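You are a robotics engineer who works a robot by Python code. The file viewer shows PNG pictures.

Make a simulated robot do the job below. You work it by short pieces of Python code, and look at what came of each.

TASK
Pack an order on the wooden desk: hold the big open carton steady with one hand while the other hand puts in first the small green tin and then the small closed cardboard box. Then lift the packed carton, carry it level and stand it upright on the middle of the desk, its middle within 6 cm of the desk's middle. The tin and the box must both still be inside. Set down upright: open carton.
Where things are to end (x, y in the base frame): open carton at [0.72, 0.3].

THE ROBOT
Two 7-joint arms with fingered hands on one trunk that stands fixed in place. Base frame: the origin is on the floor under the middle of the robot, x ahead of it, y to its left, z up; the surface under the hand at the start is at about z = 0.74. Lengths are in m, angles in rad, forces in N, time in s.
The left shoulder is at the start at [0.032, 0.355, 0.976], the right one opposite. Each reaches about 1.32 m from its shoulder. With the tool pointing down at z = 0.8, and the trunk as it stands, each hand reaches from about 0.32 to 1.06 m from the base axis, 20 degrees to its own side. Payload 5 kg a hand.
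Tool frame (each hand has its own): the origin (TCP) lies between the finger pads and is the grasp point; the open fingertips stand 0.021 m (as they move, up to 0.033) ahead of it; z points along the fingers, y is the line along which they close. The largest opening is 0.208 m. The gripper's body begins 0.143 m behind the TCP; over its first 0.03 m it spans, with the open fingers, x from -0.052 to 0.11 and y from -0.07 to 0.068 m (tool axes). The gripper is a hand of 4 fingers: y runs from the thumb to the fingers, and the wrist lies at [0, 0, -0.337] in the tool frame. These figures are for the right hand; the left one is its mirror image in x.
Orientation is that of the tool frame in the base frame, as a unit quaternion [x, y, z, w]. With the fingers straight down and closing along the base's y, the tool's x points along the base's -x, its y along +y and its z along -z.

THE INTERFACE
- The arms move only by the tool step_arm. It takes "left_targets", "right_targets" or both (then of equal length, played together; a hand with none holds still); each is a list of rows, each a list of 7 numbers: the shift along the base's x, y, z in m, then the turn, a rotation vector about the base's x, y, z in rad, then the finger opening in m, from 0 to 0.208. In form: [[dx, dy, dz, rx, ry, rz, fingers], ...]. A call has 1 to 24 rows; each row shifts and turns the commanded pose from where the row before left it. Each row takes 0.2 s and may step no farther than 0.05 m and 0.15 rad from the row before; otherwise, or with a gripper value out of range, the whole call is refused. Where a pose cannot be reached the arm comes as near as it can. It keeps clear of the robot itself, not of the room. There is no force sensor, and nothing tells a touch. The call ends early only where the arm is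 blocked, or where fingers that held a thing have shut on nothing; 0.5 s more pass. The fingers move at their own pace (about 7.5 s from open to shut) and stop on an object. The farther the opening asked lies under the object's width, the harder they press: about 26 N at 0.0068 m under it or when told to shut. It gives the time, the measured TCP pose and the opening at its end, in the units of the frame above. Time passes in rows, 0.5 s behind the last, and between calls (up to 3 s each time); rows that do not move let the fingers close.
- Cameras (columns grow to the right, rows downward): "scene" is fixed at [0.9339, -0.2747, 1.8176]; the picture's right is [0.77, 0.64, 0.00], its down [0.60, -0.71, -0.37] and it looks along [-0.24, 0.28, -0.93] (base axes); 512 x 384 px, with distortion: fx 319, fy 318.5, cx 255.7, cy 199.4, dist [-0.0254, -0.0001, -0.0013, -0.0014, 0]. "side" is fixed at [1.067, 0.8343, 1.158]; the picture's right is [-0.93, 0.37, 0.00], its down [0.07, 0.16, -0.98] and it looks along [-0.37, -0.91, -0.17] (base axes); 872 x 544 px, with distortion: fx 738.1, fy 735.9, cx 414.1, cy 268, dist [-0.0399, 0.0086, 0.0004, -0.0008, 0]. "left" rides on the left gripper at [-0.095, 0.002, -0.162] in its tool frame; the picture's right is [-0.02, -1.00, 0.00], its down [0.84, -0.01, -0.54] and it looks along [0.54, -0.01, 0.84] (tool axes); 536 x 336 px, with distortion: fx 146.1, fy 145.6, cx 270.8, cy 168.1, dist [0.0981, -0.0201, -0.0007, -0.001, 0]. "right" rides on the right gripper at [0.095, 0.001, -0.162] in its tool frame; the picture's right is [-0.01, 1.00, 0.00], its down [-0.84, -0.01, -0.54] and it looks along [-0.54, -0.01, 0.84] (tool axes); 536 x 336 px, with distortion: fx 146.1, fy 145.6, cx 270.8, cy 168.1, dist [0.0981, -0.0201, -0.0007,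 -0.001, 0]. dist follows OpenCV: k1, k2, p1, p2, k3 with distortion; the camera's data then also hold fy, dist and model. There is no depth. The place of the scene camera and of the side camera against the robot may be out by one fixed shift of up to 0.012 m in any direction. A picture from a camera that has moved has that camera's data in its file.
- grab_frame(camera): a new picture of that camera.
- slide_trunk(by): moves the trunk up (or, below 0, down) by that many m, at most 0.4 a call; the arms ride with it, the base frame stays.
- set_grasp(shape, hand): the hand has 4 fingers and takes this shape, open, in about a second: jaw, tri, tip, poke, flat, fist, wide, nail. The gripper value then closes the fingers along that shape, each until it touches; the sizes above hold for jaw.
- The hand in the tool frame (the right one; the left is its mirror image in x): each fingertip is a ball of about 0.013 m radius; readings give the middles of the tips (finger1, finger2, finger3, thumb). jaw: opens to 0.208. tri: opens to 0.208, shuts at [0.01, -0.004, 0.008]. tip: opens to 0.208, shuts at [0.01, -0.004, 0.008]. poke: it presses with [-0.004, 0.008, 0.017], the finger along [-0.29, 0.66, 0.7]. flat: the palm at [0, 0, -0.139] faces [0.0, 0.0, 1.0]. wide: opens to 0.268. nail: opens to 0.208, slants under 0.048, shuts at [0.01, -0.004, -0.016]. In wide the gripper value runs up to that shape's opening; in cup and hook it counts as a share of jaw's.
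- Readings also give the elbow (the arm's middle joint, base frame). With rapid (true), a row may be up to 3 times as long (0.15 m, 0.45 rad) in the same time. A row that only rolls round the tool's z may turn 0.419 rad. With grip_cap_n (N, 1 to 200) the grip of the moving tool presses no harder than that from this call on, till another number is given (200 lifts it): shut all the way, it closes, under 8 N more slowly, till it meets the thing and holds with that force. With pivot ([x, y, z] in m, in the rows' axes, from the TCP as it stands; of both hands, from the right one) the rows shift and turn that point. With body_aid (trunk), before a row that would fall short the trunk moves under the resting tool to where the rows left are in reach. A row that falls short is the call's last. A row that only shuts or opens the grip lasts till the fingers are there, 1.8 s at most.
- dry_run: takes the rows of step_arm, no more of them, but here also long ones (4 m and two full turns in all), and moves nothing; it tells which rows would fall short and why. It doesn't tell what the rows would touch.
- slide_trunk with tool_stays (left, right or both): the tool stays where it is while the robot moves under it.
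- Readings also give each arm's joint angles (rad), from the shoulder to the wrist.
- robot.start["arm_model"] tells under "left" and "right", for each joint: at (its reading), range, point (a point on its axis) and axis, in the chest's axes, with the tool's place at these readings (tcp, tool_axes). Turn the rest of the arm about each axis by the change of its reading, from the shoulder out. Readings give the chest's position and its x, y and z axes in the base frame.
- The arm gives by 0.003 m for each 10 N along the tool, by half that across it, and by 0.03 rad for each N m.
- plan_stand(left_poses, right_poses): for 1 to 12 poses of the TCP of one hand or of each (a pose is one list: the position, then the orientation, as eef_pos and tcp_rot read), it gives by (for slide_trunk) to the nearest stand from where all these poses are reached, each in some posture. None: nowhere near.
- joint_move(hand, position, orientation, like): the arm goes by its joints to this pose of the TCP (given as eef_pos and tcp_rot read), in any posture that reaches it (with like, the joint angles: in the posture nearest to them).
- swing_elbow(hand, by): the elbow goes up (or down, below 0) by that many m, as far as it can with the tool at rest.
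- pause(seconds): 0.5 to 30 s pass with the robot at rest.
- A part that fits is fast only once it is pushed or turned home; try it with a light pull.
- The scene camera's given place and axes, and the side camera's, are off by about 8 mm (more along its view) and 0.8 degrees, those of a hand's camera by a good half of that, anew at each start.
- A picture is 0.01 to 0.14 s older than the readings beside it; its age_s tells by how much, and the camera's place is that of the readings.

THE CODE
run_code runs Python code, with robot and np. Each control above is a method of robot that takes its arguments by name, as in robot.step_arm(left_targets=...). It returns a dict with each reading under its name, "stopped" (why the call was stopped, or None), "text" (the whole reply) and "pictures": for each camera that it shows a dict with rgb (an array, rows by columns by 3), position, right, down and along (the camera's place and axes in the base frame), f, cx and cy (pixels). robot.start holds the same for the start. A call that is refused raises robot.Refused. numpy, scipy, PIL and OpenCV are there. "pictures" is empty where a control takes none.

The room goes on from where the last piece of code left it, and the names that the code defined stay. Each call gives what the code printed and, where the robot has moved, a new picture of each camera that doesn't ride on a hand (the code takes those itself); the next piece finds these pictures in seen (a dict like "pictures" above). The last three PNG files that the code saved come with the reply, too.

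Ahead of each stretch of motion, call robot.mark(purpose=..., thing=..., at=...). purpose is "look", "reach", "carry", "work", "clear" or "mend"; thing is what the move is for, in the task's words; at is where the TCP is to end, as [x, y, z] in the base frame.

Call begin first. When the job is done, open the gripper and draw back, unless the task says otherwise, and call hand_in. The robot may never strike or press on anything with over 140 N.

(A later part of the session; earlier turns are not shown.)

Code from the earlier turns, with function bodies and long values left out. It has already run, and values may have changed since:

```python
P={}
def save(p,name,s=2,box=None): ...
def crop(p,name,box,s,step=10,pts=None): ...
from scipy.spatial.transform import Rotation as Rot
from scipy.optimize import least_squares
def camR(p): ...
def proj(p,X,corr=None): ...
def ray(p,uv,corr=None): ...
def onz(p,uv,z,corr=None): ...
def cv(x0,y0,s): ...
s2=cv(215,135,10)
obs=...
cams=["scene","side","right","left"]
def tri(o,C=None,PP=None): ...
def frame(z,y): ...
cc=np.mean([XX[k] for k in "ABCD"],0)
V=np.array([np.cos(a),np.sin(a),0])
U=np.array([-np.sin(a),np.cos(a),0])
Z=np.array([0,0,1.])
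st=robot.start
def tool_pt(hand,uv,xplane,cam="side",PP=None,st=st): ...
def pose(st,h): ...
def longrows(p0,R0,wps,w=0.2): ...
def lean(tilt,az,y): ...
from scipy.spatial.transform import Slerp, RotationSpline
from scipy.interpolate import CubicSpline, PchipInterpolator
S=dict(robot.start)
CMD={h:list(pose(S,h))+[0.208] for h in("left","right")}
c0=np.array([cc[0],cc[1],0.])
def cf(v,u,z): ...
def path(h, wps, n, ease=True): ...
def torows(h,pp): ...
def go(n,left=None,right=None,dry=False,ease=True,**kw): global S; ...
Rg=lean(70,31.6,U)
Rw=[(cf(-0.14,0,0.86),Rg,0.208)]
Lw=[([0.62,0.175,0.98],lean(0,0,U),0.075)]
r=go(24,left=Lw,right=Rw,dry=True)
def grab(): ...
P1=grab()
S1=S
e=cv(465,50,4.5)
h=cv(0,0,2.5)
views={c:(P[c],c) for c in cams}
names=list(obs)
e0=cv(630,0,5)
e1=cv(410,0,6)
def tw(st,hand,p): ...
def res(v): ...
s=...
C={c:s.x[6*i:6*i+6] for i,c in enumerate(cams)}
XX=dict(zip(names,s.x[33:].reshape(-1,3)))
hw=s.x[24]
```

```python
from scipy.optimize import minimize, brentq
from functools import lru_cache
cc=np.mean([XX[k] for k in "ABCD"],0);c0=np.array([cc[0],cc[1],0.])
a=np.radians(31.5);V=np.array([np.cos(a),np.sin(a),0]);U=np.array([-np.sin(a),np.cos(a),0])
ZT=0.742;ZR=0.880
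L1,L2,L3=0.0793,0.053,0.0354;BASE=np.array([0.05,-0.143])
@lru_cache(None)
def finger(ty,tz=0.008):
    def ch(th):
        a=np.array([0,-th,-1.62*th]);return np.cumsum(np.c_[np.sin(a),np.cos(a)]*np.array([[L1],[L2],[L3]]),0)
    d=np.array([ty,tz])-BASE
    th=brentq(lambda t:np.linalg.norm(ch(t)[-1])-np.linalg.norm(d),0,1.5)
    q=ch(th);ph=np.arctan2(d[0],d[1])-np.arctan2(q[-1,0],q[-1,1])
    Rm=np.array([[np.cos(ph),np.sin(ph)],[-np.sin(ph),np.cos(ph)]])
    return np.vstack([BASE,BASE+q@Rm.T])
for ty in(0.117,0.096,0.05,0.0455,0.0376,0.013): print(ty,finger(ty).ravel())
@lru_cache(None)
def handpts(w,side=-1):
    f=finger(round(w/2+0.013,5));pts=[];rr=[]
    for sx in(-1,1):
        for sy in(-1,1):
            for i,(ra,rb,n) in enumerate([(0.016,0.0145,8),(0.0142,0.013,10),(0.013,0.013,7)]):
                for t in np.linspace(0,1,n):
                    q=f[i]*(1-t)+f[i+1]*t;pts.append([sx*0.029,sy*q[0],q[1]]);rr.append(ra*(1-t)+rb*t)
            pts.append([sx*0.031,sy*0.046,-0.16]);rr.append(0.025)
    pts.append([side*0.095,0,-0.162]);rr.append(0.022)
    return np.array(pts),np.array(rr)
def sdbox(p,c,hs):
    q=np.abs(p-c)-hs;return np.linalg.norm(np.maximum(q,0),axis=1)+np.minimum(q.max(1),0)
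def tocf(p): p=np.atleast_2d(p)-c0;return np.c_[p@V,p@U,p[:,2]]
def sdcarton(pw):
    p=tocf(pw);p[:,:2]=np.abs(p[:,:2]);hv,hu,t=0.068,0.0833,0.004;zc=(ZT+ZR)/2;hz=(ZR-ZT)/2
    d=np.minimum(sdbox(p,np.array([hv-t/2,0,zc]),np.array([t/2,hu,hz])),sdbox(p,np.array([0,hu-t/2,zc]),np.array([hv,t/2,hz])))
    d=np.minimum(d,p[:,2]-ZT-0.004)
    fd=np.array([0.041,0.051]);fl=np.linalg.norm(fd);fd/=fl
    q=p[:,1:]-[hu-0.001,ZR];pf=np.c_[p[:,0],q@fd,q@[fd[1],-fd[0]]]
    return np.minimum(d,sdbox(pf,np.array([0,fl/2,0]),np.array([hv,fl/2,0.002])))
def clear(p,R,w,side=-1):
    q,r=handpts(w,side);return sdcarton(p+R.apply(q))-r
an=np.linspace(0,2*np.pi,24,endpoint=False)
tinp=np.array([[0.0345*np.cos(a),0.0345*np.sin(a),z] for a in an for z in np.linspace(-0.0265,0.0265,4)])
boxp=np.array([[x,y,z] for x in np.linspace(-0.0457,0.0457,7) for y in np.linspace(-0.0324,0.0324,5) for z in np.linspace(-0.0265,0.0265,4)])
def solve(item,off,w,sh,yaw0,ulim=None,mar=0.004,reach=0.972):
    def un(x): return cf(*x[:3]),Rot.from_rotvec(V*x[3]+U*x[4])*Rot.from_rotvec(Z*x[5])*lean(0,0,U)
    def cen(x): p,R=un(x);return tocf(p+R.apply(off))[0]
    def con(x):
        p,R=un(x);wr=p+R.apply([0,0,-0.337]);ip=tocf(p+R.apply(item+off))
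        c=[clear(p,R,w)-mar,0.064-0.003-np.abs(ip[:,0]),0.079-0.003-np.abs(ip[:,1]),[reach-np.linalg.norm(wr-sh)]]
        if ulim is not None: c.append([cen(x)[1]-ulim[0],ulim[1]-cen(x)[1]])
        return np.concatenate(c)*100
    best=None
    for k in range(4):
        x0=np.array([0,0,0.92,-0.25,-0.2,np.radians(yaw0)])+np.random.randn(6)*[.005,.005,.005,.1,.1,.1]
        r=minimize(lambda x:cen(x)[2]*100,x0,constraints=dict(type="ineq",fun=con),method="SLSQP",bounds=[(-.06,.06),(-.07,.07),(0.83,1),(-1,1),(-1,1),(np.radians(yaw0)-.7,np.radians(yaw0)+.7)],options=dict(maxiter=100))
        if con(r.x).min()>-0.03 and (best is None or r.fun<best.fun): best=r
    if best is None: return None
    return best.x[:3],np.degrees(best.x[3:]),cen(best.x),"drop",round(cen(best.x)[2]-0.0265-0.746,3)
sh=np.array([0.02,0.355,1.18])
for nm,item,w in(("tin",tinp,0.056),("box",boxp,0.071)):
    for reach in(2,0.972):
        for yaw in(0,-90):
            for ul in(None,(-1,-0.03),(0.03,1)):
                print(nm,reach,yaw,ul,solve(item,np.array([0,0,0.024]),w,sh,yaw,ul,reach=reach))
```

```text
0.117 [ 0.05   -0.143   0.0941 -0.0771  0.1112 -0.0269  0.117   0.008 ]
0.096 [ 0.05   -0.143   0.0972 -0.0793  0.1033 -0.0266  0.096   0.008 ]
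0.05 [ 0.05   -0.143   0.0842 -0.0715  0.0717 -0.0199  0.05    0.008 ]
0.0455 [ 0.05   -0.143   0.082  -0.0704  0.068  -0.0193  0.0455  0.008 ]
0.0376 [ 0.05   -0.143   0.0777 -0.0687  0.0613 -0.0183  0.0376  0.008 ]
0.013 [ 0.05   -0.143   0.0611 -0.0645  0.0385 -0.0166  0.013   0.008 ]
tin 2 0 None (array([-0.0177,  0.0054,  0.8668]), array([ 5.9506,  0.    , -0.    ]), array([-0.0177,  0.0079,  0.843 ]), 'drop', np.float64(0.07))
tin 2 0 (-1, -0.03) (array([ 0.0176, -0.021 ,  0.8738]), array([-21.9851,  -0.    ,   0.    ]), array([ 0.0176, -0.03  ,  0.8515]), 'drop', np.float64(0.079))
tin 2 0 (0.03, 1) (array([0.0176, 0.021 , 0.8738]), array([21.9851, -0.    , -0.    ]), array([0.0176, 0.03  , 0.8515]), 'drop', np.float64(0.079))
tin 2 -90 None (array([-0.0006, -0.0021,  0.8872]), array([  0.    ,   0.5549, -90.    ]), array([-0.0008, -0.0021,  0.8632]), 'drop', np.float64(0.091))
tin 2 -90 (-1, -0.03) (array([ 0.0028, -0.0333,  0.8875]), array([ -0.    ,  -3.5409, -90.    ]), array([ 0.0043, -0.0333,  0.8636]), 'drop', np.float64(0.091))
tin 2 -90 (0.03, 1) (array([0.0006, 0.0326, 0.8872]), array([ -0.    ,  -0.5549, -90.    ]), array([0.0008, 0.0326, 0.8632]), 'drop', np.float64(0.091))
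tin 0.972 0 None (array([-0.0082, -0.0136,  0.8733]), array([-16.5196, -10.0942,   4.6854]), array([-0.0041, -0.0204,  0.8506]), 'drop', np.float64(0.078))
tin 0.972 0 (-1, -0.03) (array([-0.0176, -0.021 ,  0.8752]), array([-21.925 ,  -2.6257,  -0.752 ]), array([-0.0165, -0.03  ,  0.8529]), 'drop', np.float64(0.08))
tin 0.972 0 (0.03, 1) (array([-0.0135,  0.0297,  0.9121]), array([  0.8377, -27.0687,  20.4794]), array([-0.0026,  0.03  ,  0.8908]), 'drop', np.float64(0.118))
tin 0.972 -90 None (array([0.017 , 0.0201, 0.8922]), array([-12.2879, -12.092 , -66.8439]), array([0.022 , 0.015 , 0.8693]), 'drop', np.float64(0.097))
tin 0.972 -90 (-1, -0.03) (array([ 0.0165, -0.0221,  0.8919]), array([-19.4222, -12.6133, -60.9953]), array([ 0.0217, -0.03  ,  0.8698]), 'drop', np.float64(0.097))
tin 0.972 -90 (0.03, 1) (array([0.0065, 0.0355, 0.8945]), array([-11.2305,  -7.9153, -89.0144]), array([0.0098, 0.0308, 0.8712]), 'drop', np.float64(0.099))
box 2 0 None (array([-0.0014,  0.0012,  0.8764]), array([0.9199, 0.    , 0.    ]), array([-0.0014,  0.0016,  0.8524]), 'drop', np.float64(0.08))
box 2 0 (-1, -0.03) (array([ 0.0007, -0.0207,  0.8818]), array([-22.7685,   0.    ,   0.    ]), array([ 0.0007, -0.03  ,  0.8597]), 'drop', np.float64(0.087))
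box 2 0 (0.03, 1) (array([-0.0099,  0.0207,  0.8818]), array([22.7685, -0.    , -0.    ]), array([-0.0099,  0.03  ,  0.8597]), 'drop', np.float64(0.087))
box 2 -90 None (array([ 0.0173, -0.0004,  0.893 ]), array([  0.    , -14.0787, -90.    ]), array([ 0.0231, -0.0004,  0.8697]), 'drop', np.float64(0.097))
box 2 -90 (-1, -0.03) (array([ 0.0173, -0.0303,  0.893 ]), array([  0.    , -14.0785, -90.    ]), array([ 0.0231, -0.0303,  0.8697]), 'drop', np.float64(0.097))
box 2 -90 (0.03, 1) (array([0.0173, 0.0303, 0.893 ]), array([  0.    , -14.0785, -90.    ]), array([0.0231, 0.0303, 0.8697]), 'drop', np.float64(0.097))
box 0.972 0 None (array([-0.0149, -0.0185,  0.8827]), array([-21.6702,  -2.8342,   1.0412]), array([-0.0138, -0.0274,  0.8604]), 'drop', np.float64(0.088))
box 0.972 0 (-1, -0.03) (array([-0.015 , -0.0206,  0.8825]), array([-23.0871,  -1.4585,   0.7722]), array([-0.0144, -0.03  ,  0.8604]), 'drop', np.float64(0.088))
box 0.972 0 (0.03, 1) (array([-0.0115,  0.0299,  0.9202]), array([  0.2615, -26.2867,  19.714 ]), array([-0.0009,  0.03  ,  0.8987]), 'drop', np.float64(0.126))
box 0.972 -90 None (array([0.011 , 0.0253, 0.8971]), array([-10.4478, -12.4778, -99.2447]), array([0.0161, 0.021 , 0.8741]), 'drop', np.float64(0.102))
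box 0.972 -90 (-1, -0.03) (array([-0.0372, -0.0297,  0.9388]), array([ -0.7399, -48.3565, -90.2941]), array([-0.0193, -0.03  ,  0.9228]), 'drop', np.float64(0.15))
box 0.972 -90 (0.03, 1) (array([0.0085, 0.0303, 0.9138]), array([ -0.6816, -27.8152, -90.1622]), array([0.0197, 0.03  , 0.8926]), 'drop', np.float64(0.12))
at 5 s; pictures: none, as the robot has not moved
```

```python
robot.mark(purpose="reach",thing="small green tin",at=[0.659,0.161,0.80])
r=robot.set_grasp(shape="flat",hand="left");S=r;print(r["text"])
P2=grab();S2=S
crop(P2["side"],"a.png",(465,50,705,360),4,20)
```

```text
clock: 6.3
left_eef_pos: [0.6208, 0.1768, 0.9808]
left_tcp_rot: [-0.273, 0.962, 0.0, 0.0]
left_gripper_width: 0.0002
left_shape: flat
left_fingertips: [[-0.0291, 0.0476, 0.0261], [0.029, 0.0167, 0.0232], [0.0292, -0.0172, 0.0229], [-0.0287, 0.0309, 0.007]]
left_joint angles: [2.316, 0.534, -1.806, 1.702, -0.965, 1.635, 0.098]
left_elbow: [0.3852, 0.5835, 1.267]
right_eef_pos: [0.8805, -0.1652, 0.8586]
right_tcp_rot: [-0.223, 0.789, 0.155, 0.551]
right_gripper_width: 0.2079
right_shape: jaw
right_fingertips: [[0.0288, 0.1162, 0.0088], [-0.0288, 0.1159, 0.0093], [-0.0286, -0.1161, 0.009], [0.0288, -0.117, 0.0071]]
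right_joint angles: [1.669, 0.918, -1.642, 2.035, -2.574, 0.635, 2.704]
right_elbow: [0.371, -0.7355, 0.9937]
trunk travel left (down, up): [-0.354, 0.267]
chest position: [0.0117, 0.0007, 0.9773]
chest axes: [[0.999, 0.0, -0.0451], [0.0, 1.0, 0.0], [0.0451, 0.0, 0.999]]
at 6 s; pictures: scene, side, a.png
```

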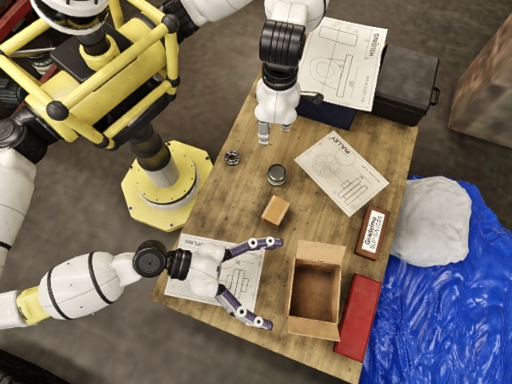

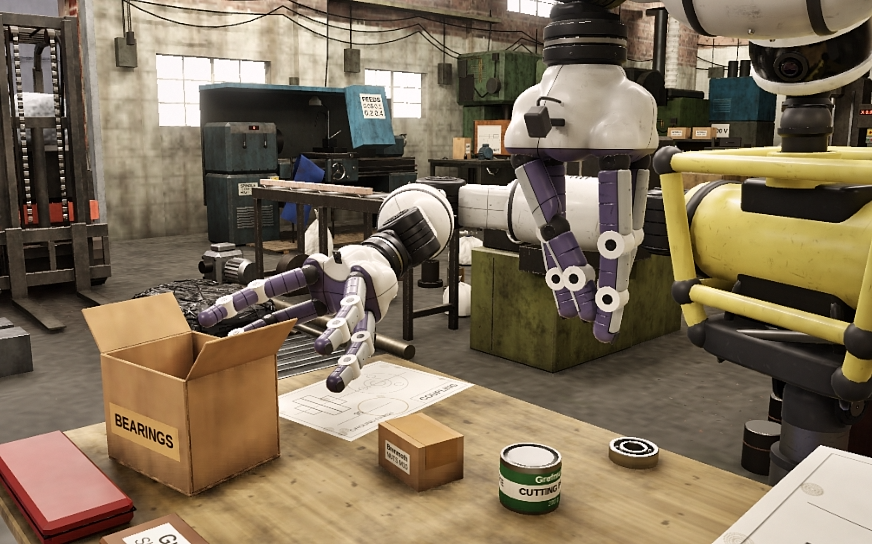

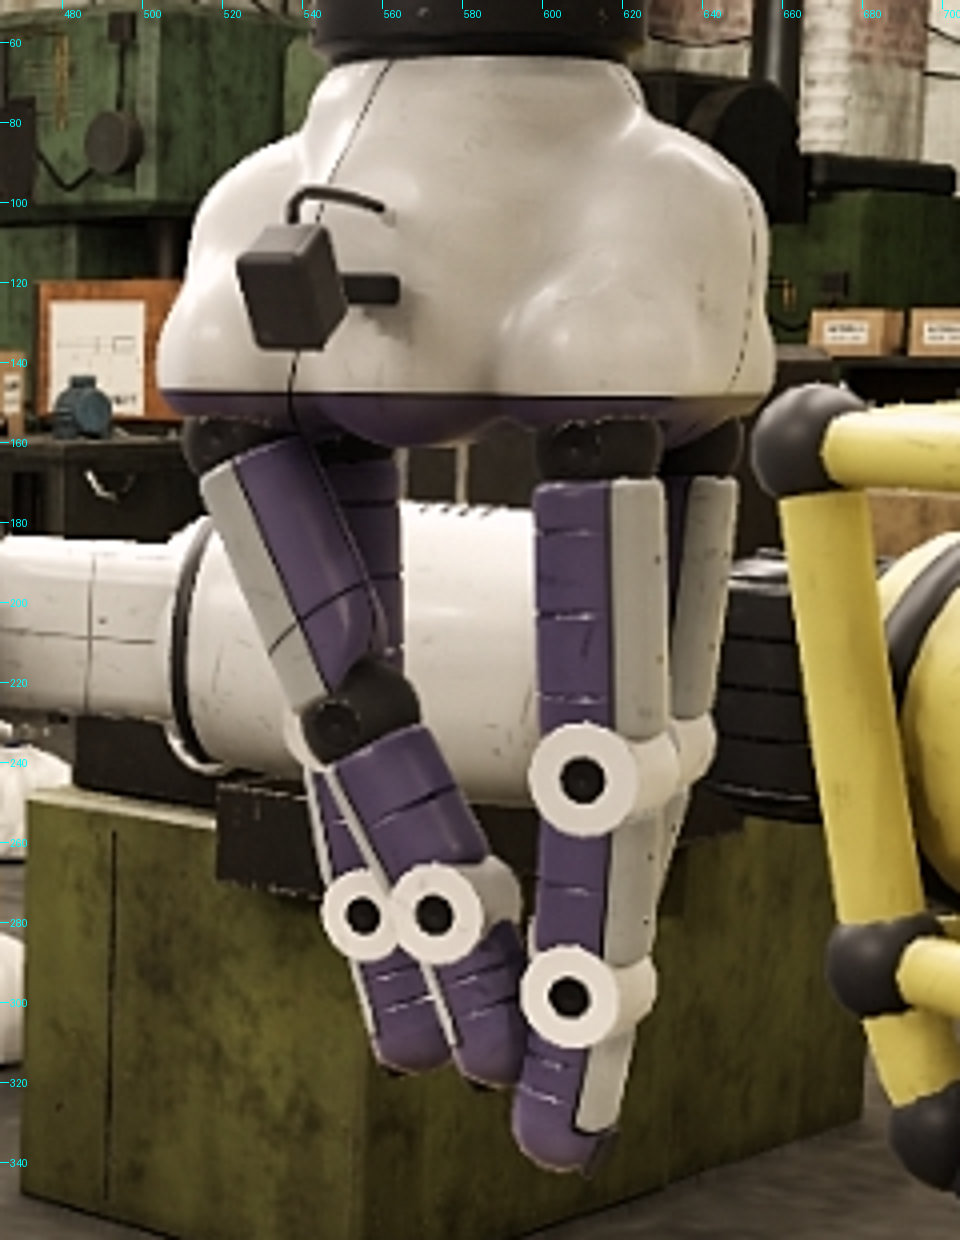

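```python
def solve2(item,ty,w,sh,yaw0,ulim=None,mar=0.003,reach=0.97,maxtilt=30,top=0.005,tries=4):
    tips=np.array([[sx*0.029,sy*ty,0] for sx in(-1,1) for sy in(-1,1)])
    def un(x):
        p=cf(*x[:3]);R=Rot.from_rotvec(V*x[3]+U*x[4])*Rot.from_rotvec(Z*x[5])*lean(0,0,U)
        Ri=Rot.from_rotvec([x[6],x[7],0]);c=p+R.apply(np.array([0,0,0.008])+Ri.apply([0,0,x[8]]))
        return p,R,Ri,c
    def con(x):
        p,R,Ri,c=un(x);wr=p+R.apply([0,0,-0.337]);ip=tocf(c+(R*Ri).apply(item))
        k=[clear(p,R,w)-mar,0.064-0.002-np.abs(ip[:,0]),0.079-0.002-np.abs(ip[:,1]),[reach-np.linalg.norm(wr-sh)],Ri.inv().apply(tips)[:,2]-x[8]+0.0265-top,[((R*Ri).apply([0,0,-1])[2]-np.cos(np.radians(maxtilt)))*0.1]]
        if ulim is not None: u=tocf(c)[0,1];k.append([u-ulim[0],ulim[1]-u])
        return np.concatenate(k)*100
    best=None
    for k in range(tries):
        x0=np.array([0,0,0.92,-0.25,-0.2,np.radians(yaw0),0,0,0.015])+np.random.randn(9)*[.005,.005,.005,.1,.1,.1,.05,.05,0]
        r=minimize(lambda x:un(x)[3][2]*100,x0,constraints=dict(type="ineq",fun=con),method="SLSQP",bounds=[(-.06,.06),(-.07,.07),(0.83,1),(-1,1),(-1,1),(np.radians(yaw0)-.7,np.radians(yaw0)+.7),(-.3,.3),(-.6,.6),(0,.03)],options=dict(maxiter=100))
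        if con(r.x).min()>-0.03 and (best is None or r.fun<best.fun): best=r
    if best is None: return None
    c=tocf(un(best.x)[3])[0]
    return best.x[:3],np.round(np.degrees(best.x[3:8]),1),c,"drop",float(round(c[2]-0.0265-0.746,3))
for sh in(np.array([0.032,0.355,0.976]),np.array([0.02,0.355,1.18])):
    print(sh)
    print("tin -u",solve2(tinp,0.0376,0.054,sh,0,(-1,-0.025)))
    print("tin +u",solve2(tinp,0.0376,0.054,sh,-90,(0.036,1)))
    print("tin +u level",solve2(tinp,0.0376,0.054,sh,-90,(0.036,1),maxtilt=6))
    print("box -u",solve2(boxp,0.0455,0.069,sh,0,(-1,-0.034)))
    print("box +u",solve2(boxp,0.0455,0.069,sh,0,(0.03,1)))
    print("box +u long grip",solve2(boxp[:,[1,0,2]],0.0587,0.096,sh,-90,(0.032,1)))
```

```text
[0.032 0.355 0.976]
tin -u (array([-0.0055, -0.0155,  0.8726]), array([-18.8, -12.1,   6.2,  -0. ,   0. ]), array([ 0.0006, -0.025 ,  0.8453]), 'drop', 0.073)
tin +u (array([0.0147, 0.0388, 0.8956]), array([-10.6, -15.9, -86.1,   0. ,   6.3]), array([0.0218, 0.036 , 0.8705]), 'drop', 0.098)
tin +u level (array([0.0125, 0.038 , 0.8957]), array([-11.7, -14. , -87. ,   7.9,   9.9]), array([0.0155, 0.036 , 0.8768]), 'drop', 0.104)
box -u (array([-0.0149, -0.0218,  0.8822]), array([-24.5,  -4.3,   2. ,  -0. ,  -0. ]), array([-0.0128, -0.034 ,  0.8554]), 'drop', 0.083)
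box +u (array([-0.0159,  0.0302,  0.9224]), array([ -1.4, -30.5,  21.3,  -1.4,  -0. ]), array([-0.0016,  0.03  ,  0.8978]), 'drop', 0.125)
box +u long grip (array([0.0119, 0.0413, 0.9074]), array([-18.4,  -4.6, -89. ,   0. ,  -0. ]), array([0.0142, 0.032 , 0.8795]), 'drop', 0.107)
[0.02  0.355 1.18 ]
tin -u (array([-0.01  , -0.0158,  0.8703]), array([-18.2,  -8.5,   3.9,  -0. ,  -0. ]), array([-0.0057, -0.025 ,  0.8426]), 'drop', 0.07)
tin +u (array([0.0146, 0.0382, 0.8938]), array([ -7.1, -15.4, -86.3,  -0. ,   3.4]), array([0.0218, 0.036 , 0.8671]), 'drop', 0.095)
tin +u level (array([0.0126, 0.0375, 0.8938]), array([ -8. , -13.9, -87.1,   7.9,   6.5]), array([0.0158, 0.036 , 0.8731]), 'drop', 0.101)
box -u (array([-0.0162, -0.022 ,  0.8806]), array([-24. ,  -1. ,   0.5,  -0. ,   0. ]), array([-0.0157, -0.034 ,  0.8536]), 'drop', 0.081)
box +u (array([-0.0155,  0.0294,  0.9167]), array([  1.1, -28.3,  21.1,  -0. ,  -0. ]), array([-0.0016,  0.03  ,  0.8907]), 'drop', 0.118)
box +u long grip (array([0.0121, 0.0394, 0.9053]), array([-14.2,  -4.5, -89.4,   0. ,   0. ]), array([0.0144, 0.0322, 0.8768]), 'drop', 0.104)
at 6 s; pictures: none, as the robot has not moved
```

```python
Rg=lean(70,31.5,U)
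Rw=[(cf(-0.105,0,0.824),Rg,0.208),(cf(-0.0275,0,0.817),Rg,0.196)]
tinxy=XX["tin"][:2].copy()
Rt=lean(0,0,U)
CMD["left"][2]=0.208
Lw=[([tinxy[0],tinxy[1],0.85],Rt,0.075)]
pp=path("right",Rw,24)
print([round(clear(p,R,round(w,3),1).min(),3) for p,R,w in zip(*pp)])
r=go(24,left=Lw,right=Rw,dry=True)
if "every row is in reach" in r["text"]:
    robot.mark(purpose="reach",thing="big open carton",at=[float(x) for x in Rw[-1][0]])
    r=robot.set_grasp(shape="jaw",hand="left");print(r["left_gripper_width"])
    go(24,left=Lw,right=Rw)
    P3=grab();S3=S
    ring=np.array([[tinxy[0]+0.0345*np.cos(a),tinxy[1]+0.0345*np.sin(a),0.795] for a in an[::2]]+[XX[k] for k in["b1","b2","b3","b4","tin"]])
    crop(P3["left"],"b.png",(160,40,460,240),4,20,pts=proj(P3["left"],ring,C["left"]))
    crop(P3["right"],"c.png",(0,0,536,336),2.5,20,pts=proj(P3["right"],np.array([XX[k] for k in ["A","D","A0","D0","Af","Df"]]),C["right"]))
```

```text
[np.float64(0.041), np.float64(0.041), np.float64(0.04), np.float64(0.039), np.float64(0.038), np.float64(0.033), np.float64(0.029), np.float64(0.025), np.float64(0.023), np.float64(0.022), np.float64(0.021), np.float64(0.02), np.float64(0.019), np.float64(0.018), np.float64(0.017), np.float64(0.016), np.float64(0.015), np.float64(0.014), np.float64(0.012), np.float64(0.01), np.float64(0.008), np.float64(0.006), np.float64(0.006), np.float64(0.005)]
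left_targets max step 0.0066934908414054755 8.555535549004437e-05
right_targets max step 0.006915508870750404 0.00022642012966490695
every row is in reach
left fingertips at the last pose, as now bent (base frame): [[0.658, 0.218, 0.825], [0.625, 0.161, 0.828], [0.643, 0.132, 0.828], [0.667, 0.203, 0.844]]
right fingertips at the last pose, as now bent (base frame): [[0.912, -0.012, 0.785], [0.929, -0.002, 0.839], [1.051, -0.199, 0.84], [1.033, -0.211, 0.786]]
0.1942
clock: 12.8
left_eef_pos: [0.6595, 0.1617, 0.8508]
left_tcp_rot: [-0.273, 0.962, 0.0, 0.0]
left_gripper_width: 0.0718
left_shape: jaw
left_fingertips: [[-0.0287, 0.0487, 0.0085], [0.0287, 0.0495, 0.0086], [0.0292, -0.0496, 0.0092], [-0.0295, -0.0491, 0.0091]]
left_joint angles: [2.178, 0.511, -1.88, 1.74, -1.096, 1.482, 0.113]
left_elbow: [0.4275, 0.574, 1.2129]
right_eef_pos: [0.975, -0.1115, 0.8154]
right_tcp_rot: [-0.223, 0.789, 0.155, 0.551]
right_gripper_width: 0.1966
right_shape: jaw
right_fingertips: [[0.0288, 0.1106, 0.0081], [-0.0287, 0.1108, 0.0076], [-0.0291, -0.1119, 0.0078], [0.0286, -0.1102, 0.0078]]
right_joint angles: [1.449, 0.717, -1.435, 1.77, -2.55, 0.627, 2.506]
right_elbow: [0.4371, -0.6631, 0.9118]
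left joints allow a turn about the tool's z of: [3.142, -3.316]
right joints allow a turn about the tool's z of: [1.92, -6.109]
trunk travel left (down, up): [-0.354, 0.267]
chest position: [0.0113, 0.0007, 0.9775]
chest axes: [[0.9989, 0.0, -0.0459], [0.0, 1.0, 0.0001], [0.0459, -0.0001, 0.9989]]
stopped: None
left err [0.0002 0.0008 0.0008] [0.     0.     0.0032]
right err [ 0.001  -0.0006 -0.0016] [-0.0025  0.0018  0.0003]
at 13 s; pictures: scene, side, b.png, c.png
```

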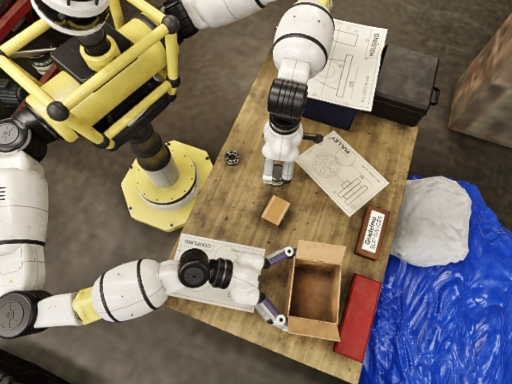

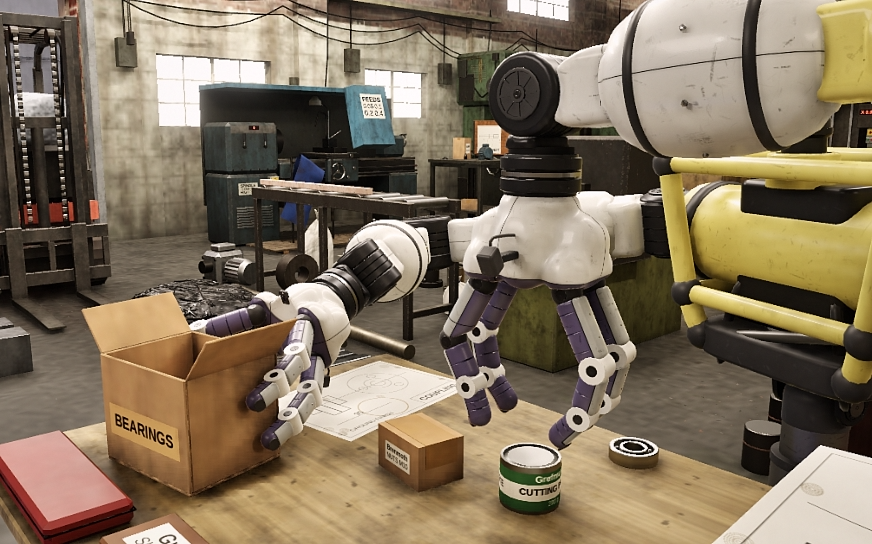

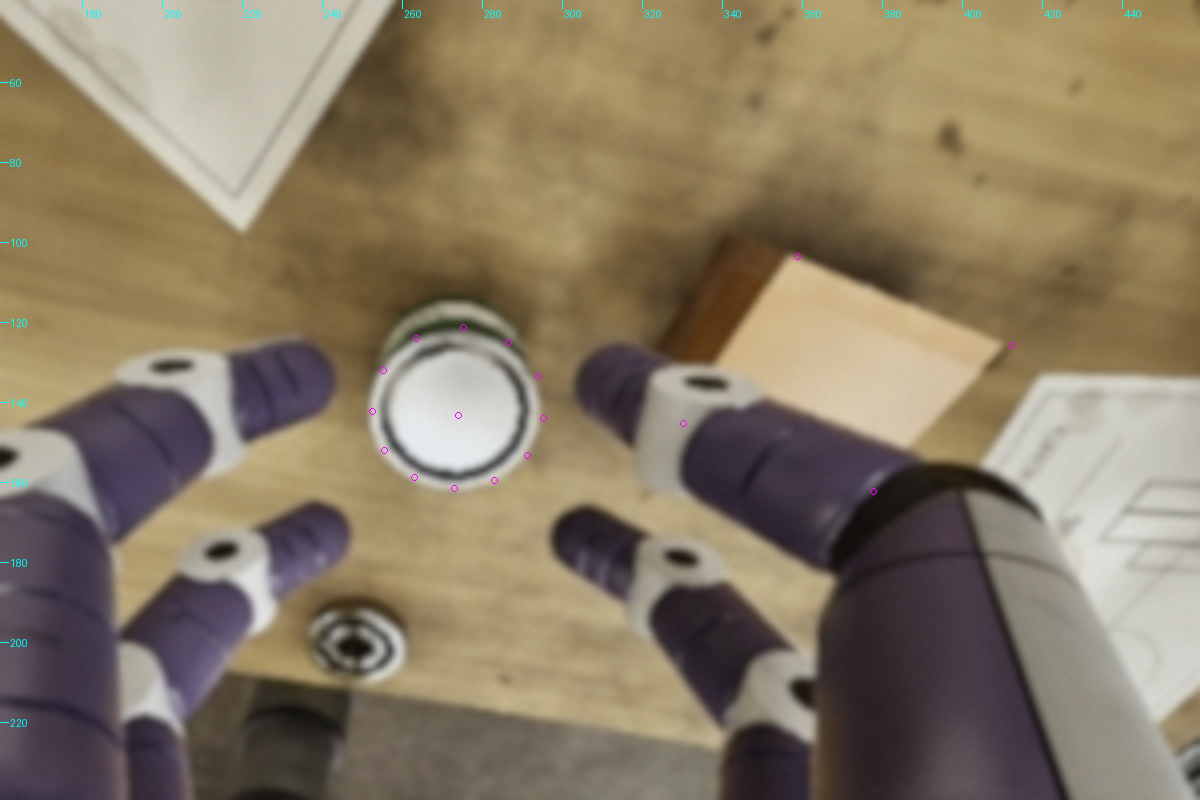

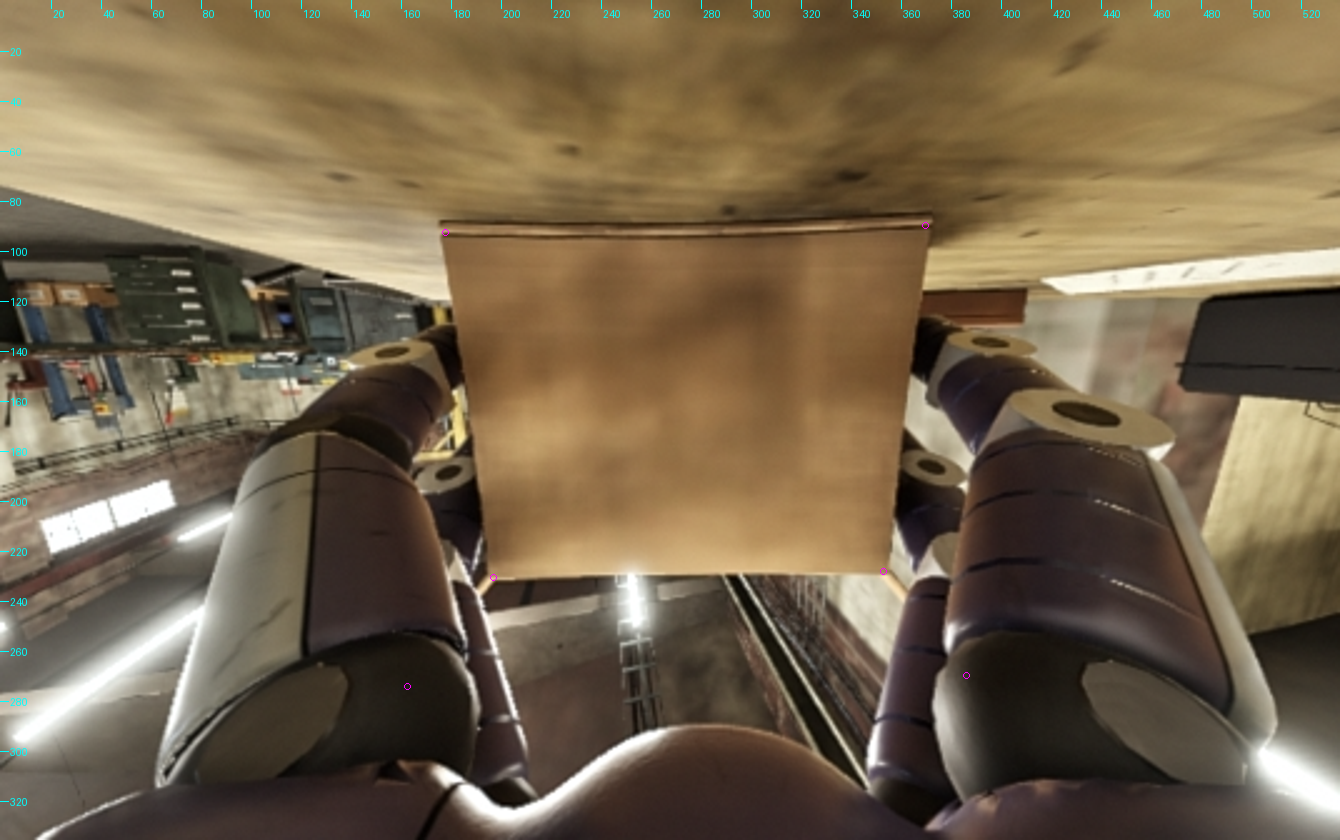

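```python
tp=np.array([tinxy[0],tinxy[1],0.792])
robot.mark(purpose="reach",thing="small green tin",at=[float(x) for x in tp])
def seq(parts,dry=False,**kw):
    # parts: list of (n,left wps,right wps) joined into one call
    global S
    keep={h:list(CMD[h]) for h in CMD};hs=[h for i,h in((1,"left"),(2,"right")) if any(p[i] is not None for p in parts)]
    a={h+"_targets":[] for h in hs}
    for n,l,r in parts:
        for h in hs:
            w=l if h=="left" else r
            if w is None: w=[tuple(CMD[h])]
            pp=path(h,w,n);a[h+"_targets"]+=torows(h,pp);CMD[h]=[pp[0][-1],pp[1][-1],pp[2][-1]]
    if dry:
        CMD.update(keep)
        for k,r in a.items():
            r=np.array(r);print(k,len(r),"max step",np.linalg.norm(r[:,:3],axis=1).max(),np.linalg.norm(r[:,3:6],axis=1).max())
        r=robot.dry_run(**a);print(r["text"].split("\n")[0]);return r
    try: r=robot.step_arm(**a,**kw)
    except Exception: CMD.update(keep);raise
    S=r;print(r["text"]);print("stopped:",r["stopped"])
    for h in("left","right"):
        p,R=pose(r,h);print(h,"err",p-CMD[h][0],(R*CMD[h][1].inv()).as_rotvec())
    return r
seq([(7,[(tp,Rt,0.075)],[(CMD["right"][0],Rg,0.158)]),(7,[(tp,Rt,0.038)],None),(1,None,None)])
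P4=grab();S4=S
crop(P4["side"],"a.png",(420,340,660,530),4.5,20)
crop(P4["left"],"b.png",(160,40,460,240),4,20)
crop(P4["side"],"c.png",(60,275,380,510),4,20,pts=proj(P4["side"],np.array([XX[k] for k in ["A","B","C","D","Af","Bf","Cf","Df"]]),C["side"]))
```

```text
clock: 16.9
left_eef_pos: [0.6597, 0.1613, 0.7927]
left_tcp_rot: [-0.273, 0.962, 0.0, 0.0]
left_gripper_width: 0.0473
left_shape: jaw
left_fingertips: [[-0.0294, 0.029, 0.0052], [0.0292, 0.0293, 0.0059], [0.0292, -0.0315, 0.0059], [-0.0301, -0.0315, 0.0055]]
left_joint angles: [2.128, 0.515, -1.92, 1.784, -1.154, 1.408, 0.138]
left_elbow: [0.4412, 0.5771, 1.192]
right_eef_pos: [0.975, -0.1117, 0.8155]
right_tcp_rot: [-0.222, 0.789, 0.155, 0.551]
right_gripper_width: 0.1677
right_shape: jaw
right_fingertips: [[0.0289, 0.0921, 0.0082], [-0.0285, 0.0917, 0.0118], [-0.0281, -0.0942, 0.0115], [0.0289, -0.0942, 0.0096]]
right_joint angles: [1.449, 0.717, -1.435, 1.77, -2.548, 0.627, 2.505]
right_elbow: [0.4371, -0.6631, 0.9118]
left joints allow a turn about the tool's z of: [3.142, -3.142]
right joints allow a turn about the tool's z of: [1.92, -6.109]
trunk travel left (down, up): [-0.354, 0.267]
chest position: [0.0113, 0.0008, 0.9775]
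chest axes: [[0.9989, 0.0, -0.0459], [0.0, 1.0, 0.0], [0.0459, 0.0, 0.9989]]
stopped: None
left err [0.0004 0.0004 0.0007] [0.     0.     0.0032]
right err [ 0.001  -0.0008 -0.0015] [-0.0014  0.0021 -0.0013]
at 17 s; pictures: scene, side, a.png, b.png, c.png
```

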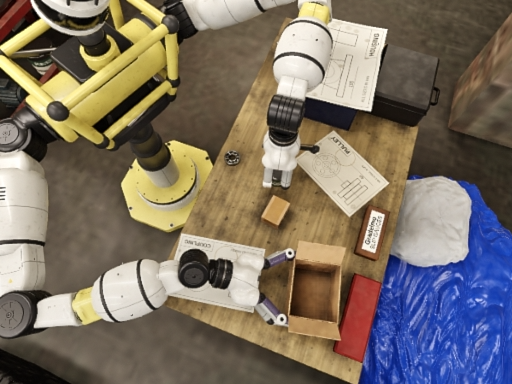

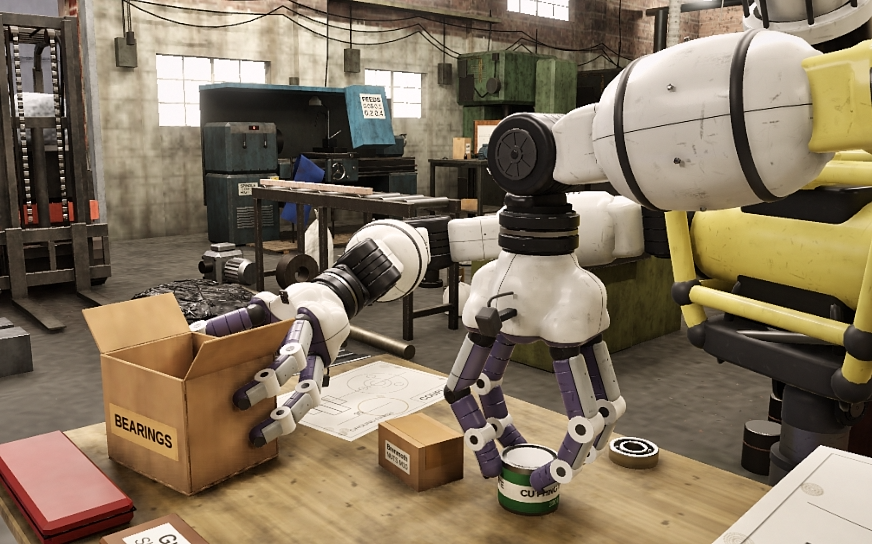

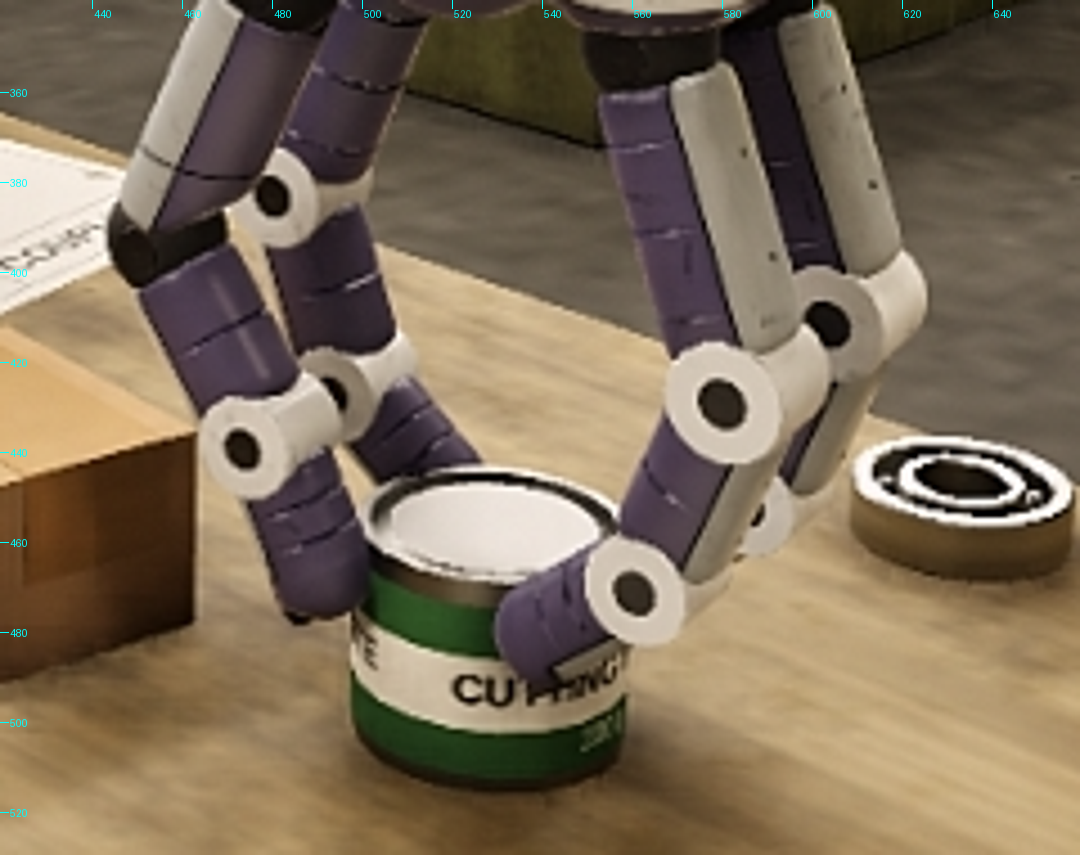

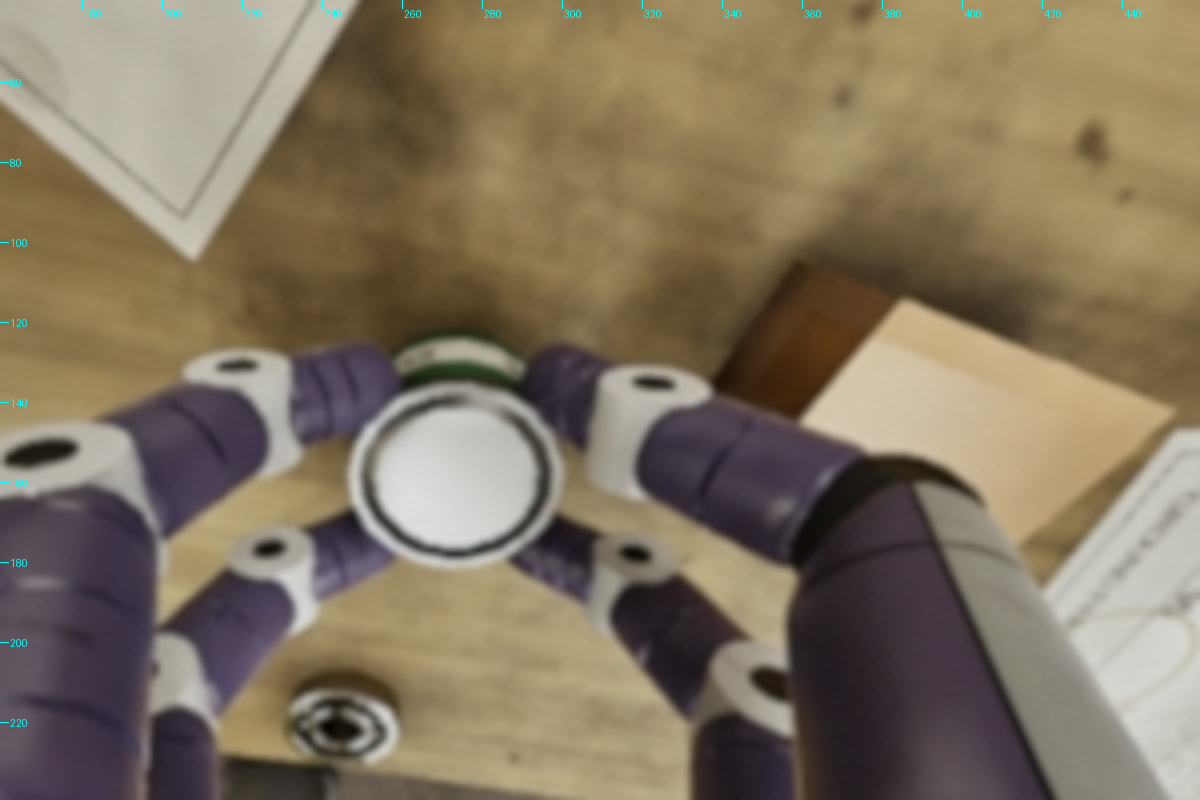

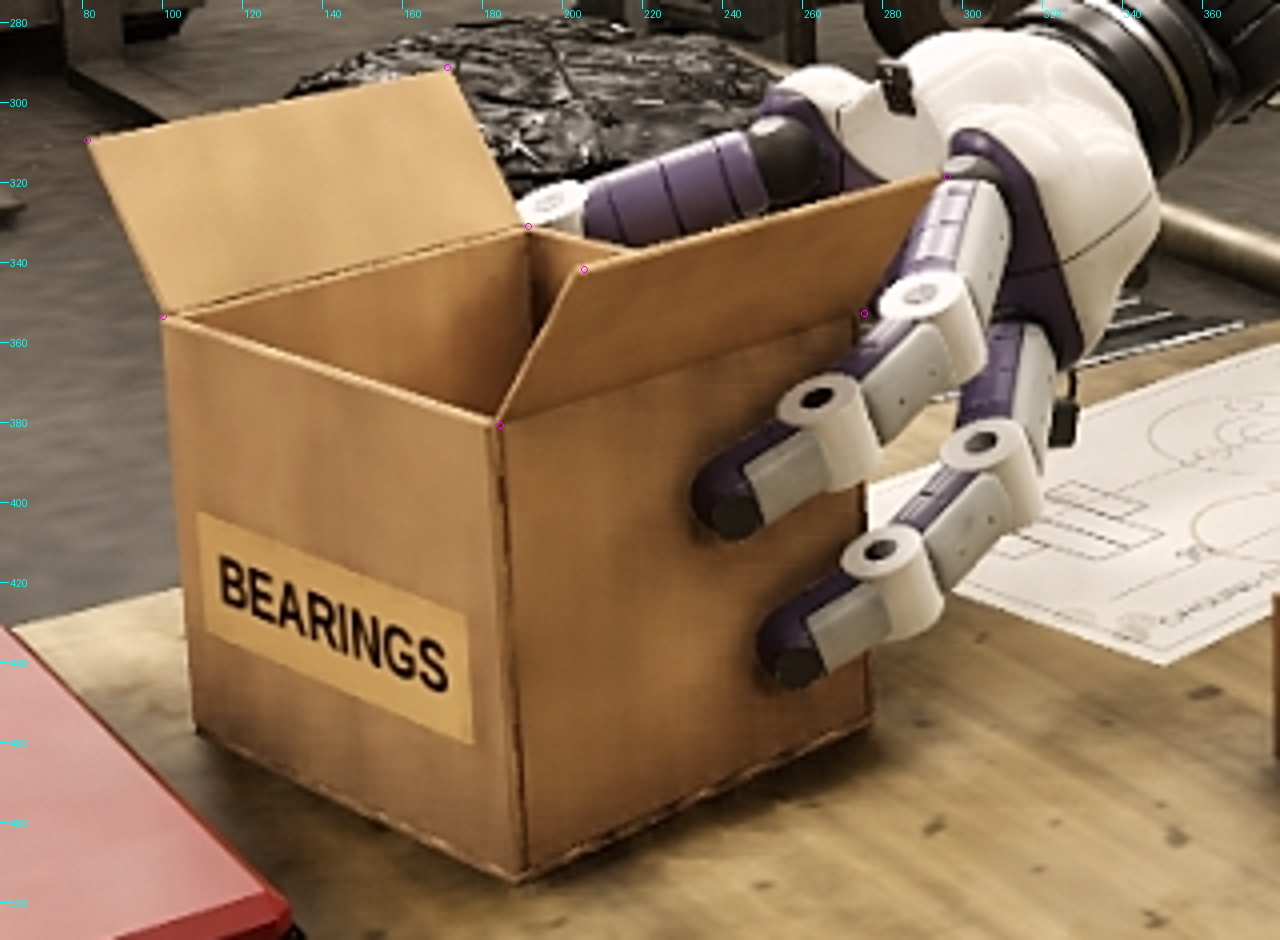

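```python
sh=np.array([0.0313,0.356,0.978])
def ori(a,b,y): return Rot.from_rotvec(V*np.radians(a)+U*np.radians(b))*Rot.from_rotvec(Z*np.radians(y))*lean(0,0,U)
for rc in(0.96,0.97):
    print(solve2(tinp,0.0365,0.053,sh,0,(-1,-0.026),mar=0.002,reach=rc,top=0.009))
def check(pp,item,off,w):
    for p,R,_ in zip(*pp):
        print(tocf(p)[0],"hand %.4f item %.4f reach %.3f"%(clear(p,R,w).min(),sdcarton(p+R.apply(item+off)).min() if item is not None else 9,np.linalg.norm(p+R.apply([0,0,-0.337])-sh)))
Lw=[(tp+[0.005,0,0.06],Rt,0.038),(cf(-0.075,0.19,1.01),ori(-14,-9,3),0.038),(cf(-0.02,0.065,1.0),ori(-22,-14,5),0.038),(cf(-0.008,0.004,0.93),ori(-22,-13,6),0.038)]
check(path("left",Lw,20),tinp,np.array([0,0,0.0245]),0.053)
r=seq([(20,Lw,None),(4,[(cf(-0.005,-0.016,0.871),ori(-20,-12,6),0.038)],None)],dry=True)
```

```text
(array([-0.0041, -0.0172,  0.8724]), array([-20.4, -13.9,   6.9,   0. ,   0. ]), array([ 0.0018, -0.026 ,  0.8492]), 'drop', 0.077)
(array([-0.0075, -0.0174,  0.8702]), array([-19.9, -10.6,   5.4,  -0. ,   0. ]), array([-0.0029, -0.026 ,  0.8467]), 'drop', 0.074)
[-0.1538  0.3961  0.7984] hand 0.0314 item 0.0014 reach 0.676
[-0.1532  0.3958  0.814 ] hand 0.0470 item 0.0170 reach 0.681
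[-0.1513  0.3946  0.8374] hand 0.0704 item 0.0404 reach 0.689
[-0.1477  0.3916  0.8637] hand 0.0959 item 0.0662 reach 0.696
[-0.142   0.3797  0.8914] hand 0.1218 item 0.0927 reach 0.706
[-0.1343  0.3594  0.919 ] hand 0.1476 item 0.1191 reach 0.723
[-0.1251  0.3327  0.9451] hand 0.1436 item 0.1441 reach 0.746
[-0.1147  0.3017  0.9685] hand 0.1246 item 0.1411 reach 0.772
[-0.1035  0.2684  0.9878] hand 0.1076 item 0.1055 reach 0.798
[-0.0918  0.2347  1.0019] hand 0.0910 item 0.0741 reach 0.822
[-0.0801  0.2028  1.0092] hand 0.0795 item 0.0507 reach 0.842
[-0.0678  0.1732  1.0098] hand 0.0679 item 0.0361 reach 0.858
[-0.0525  0.1407  1.0084] hand 0.0609 item 0.0236 reach 0.876
[-0.0368  0.1077  1.0058] hand 0.0376 item 0.0136 reach 0.894
[-0.024   0.0772  1.0021] hand 0.0314 item 0.0307 reach 0.909
[-0.0163  0.0514  0.9941] hand 0.0346 item 0.0464 reach 0.924
[-0.0113  0.03    0.9725] hand 0.0279 item 0.0484 reach 0.938
[-0.0089  0.0157  0.9508] hand 0.0245 item 0.0368 reach 0.945
[-0.0082  0.0073  0.9361] hand 0.0211 item 0.0316 reach 0.948
[-0.008  0.004  0.93 ] hand 0.0193 item 0.0291 reach 0.949
left_targets 24 max step 0.04022211225619009 0.041912175959926724
every row is in reach
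at 17 s; pictures: scene, side
```

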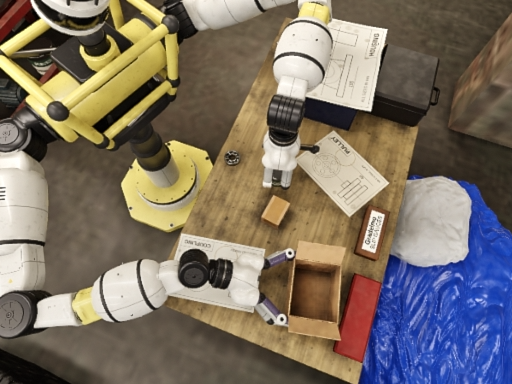

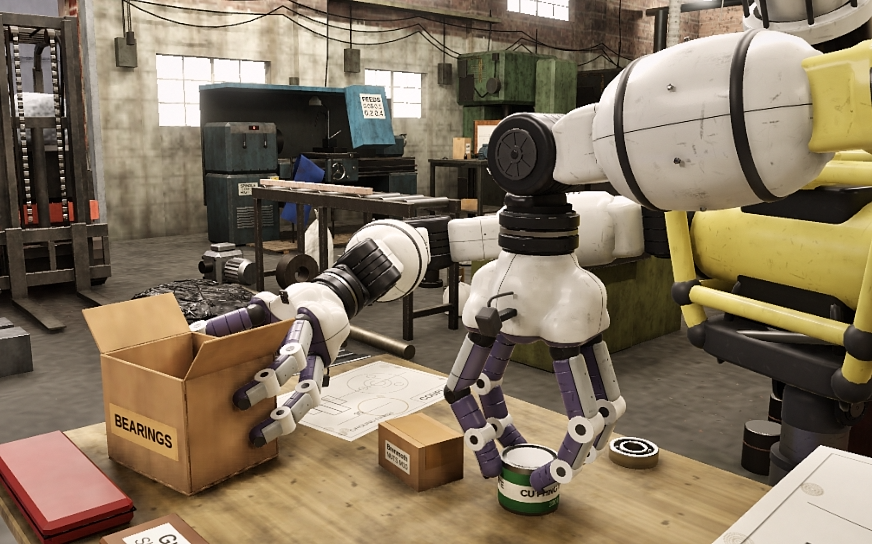

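```python
Lw=[(tp+[0.005,0,0.06],Rt,0.038),(cf(-0.075,0.19,1.02),ori(-14,-9,3),0.038),(cf(-0.02,0.06,1.01),ori(-22,-14,5),0.038),(cf(-0.008,-0.003,0.915),ori(-21,-12,6),0.038)]
robot.mark(purpose="carry",thing="small green tin",at=[float(x) for x in cf(-0.006,-0.017,0.87)])
seq([(24,Lw,None)])
P5=grab();S5=S
kp=np.array([XX[k] for k in ["A","B","C","D","Af","Bf","Cf","Df"]])
def views3(PP):
    crop(PP["side"],"a.png",(60,200,340,420),4.5,20,pts=proj(PP["side"],kp,C["side"]))
    crop(PP["left"],"b.png",(120,40,440,260),4,20,pts=proj(PP["left"],kp,C["left"]))
    crop(PP["scene"],"c.png",(250,215,390,355),7,10,pts=proj(PP["scene"],kp,C["scene"]))
views3(P5)
```

```text
clock: 22.2
left_eef_pos: [0.9925, -0.1012, 0.9146]
left_tcp_rot: [-0.316, 0.926, -0.153, 0.141]
left_gripper_width: 0.0468
left_shape: jaw
left_fingertips: [[-0.0294, 0.029, 0.0052], [0.0292, 0.0293, 0.0059], [0.0292, -0.0315, 0.0059], [-0.0301, -0.0315, 0.0055]]
left_joint angles: [1.976, -0.141, -1.805, 0.599, -1.234, 1.3, -0.182]
left_elbow: [0.5028, 0.2443, 1.144]
right_eef_pos: [0.975, -0.1115, 0.8155]
right_tcp_rot: [-0.221, 0.789, 0.155, 0.552]
right_gripper_width: 0.1679
right_shape: jaw
right_fingertips: [[0.0289, 0.0921, 0.0082], [-0.0285, 0.0917, 0.0118], [-0.0281, -0.0942, 0.0115], [0.0292, -0.0928, 0.0092]]
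right_joint angles: [1.447, 0.717, -1.433, 1.77, -2.546, 0.627, 2.505]
right_elbow: [0.4371, -0.6631, 0.9118]
left joints allow a turn about the tool's z of: [2.793, -3.142]
trunk travel left (down, up): [-0.354, 0.267]
chest position: [0.0113, 0.0008, 0.9777]
chest axes: [[0.9989, 0.0, -0.0458], [0.0, 1.0, 0.0], [0.0458, 0.0, 0.9989]]
stopped: None
left err [ 0.0003  0.002  -0.0004] [0.0019 0.0024 0.0033]
right err [ 0.001  -0.0006 -0.0015] [ 0.0002  0.0008 -0.0031]
at 22 s; pictures: scene, side, a.png, b.png, c.png
```

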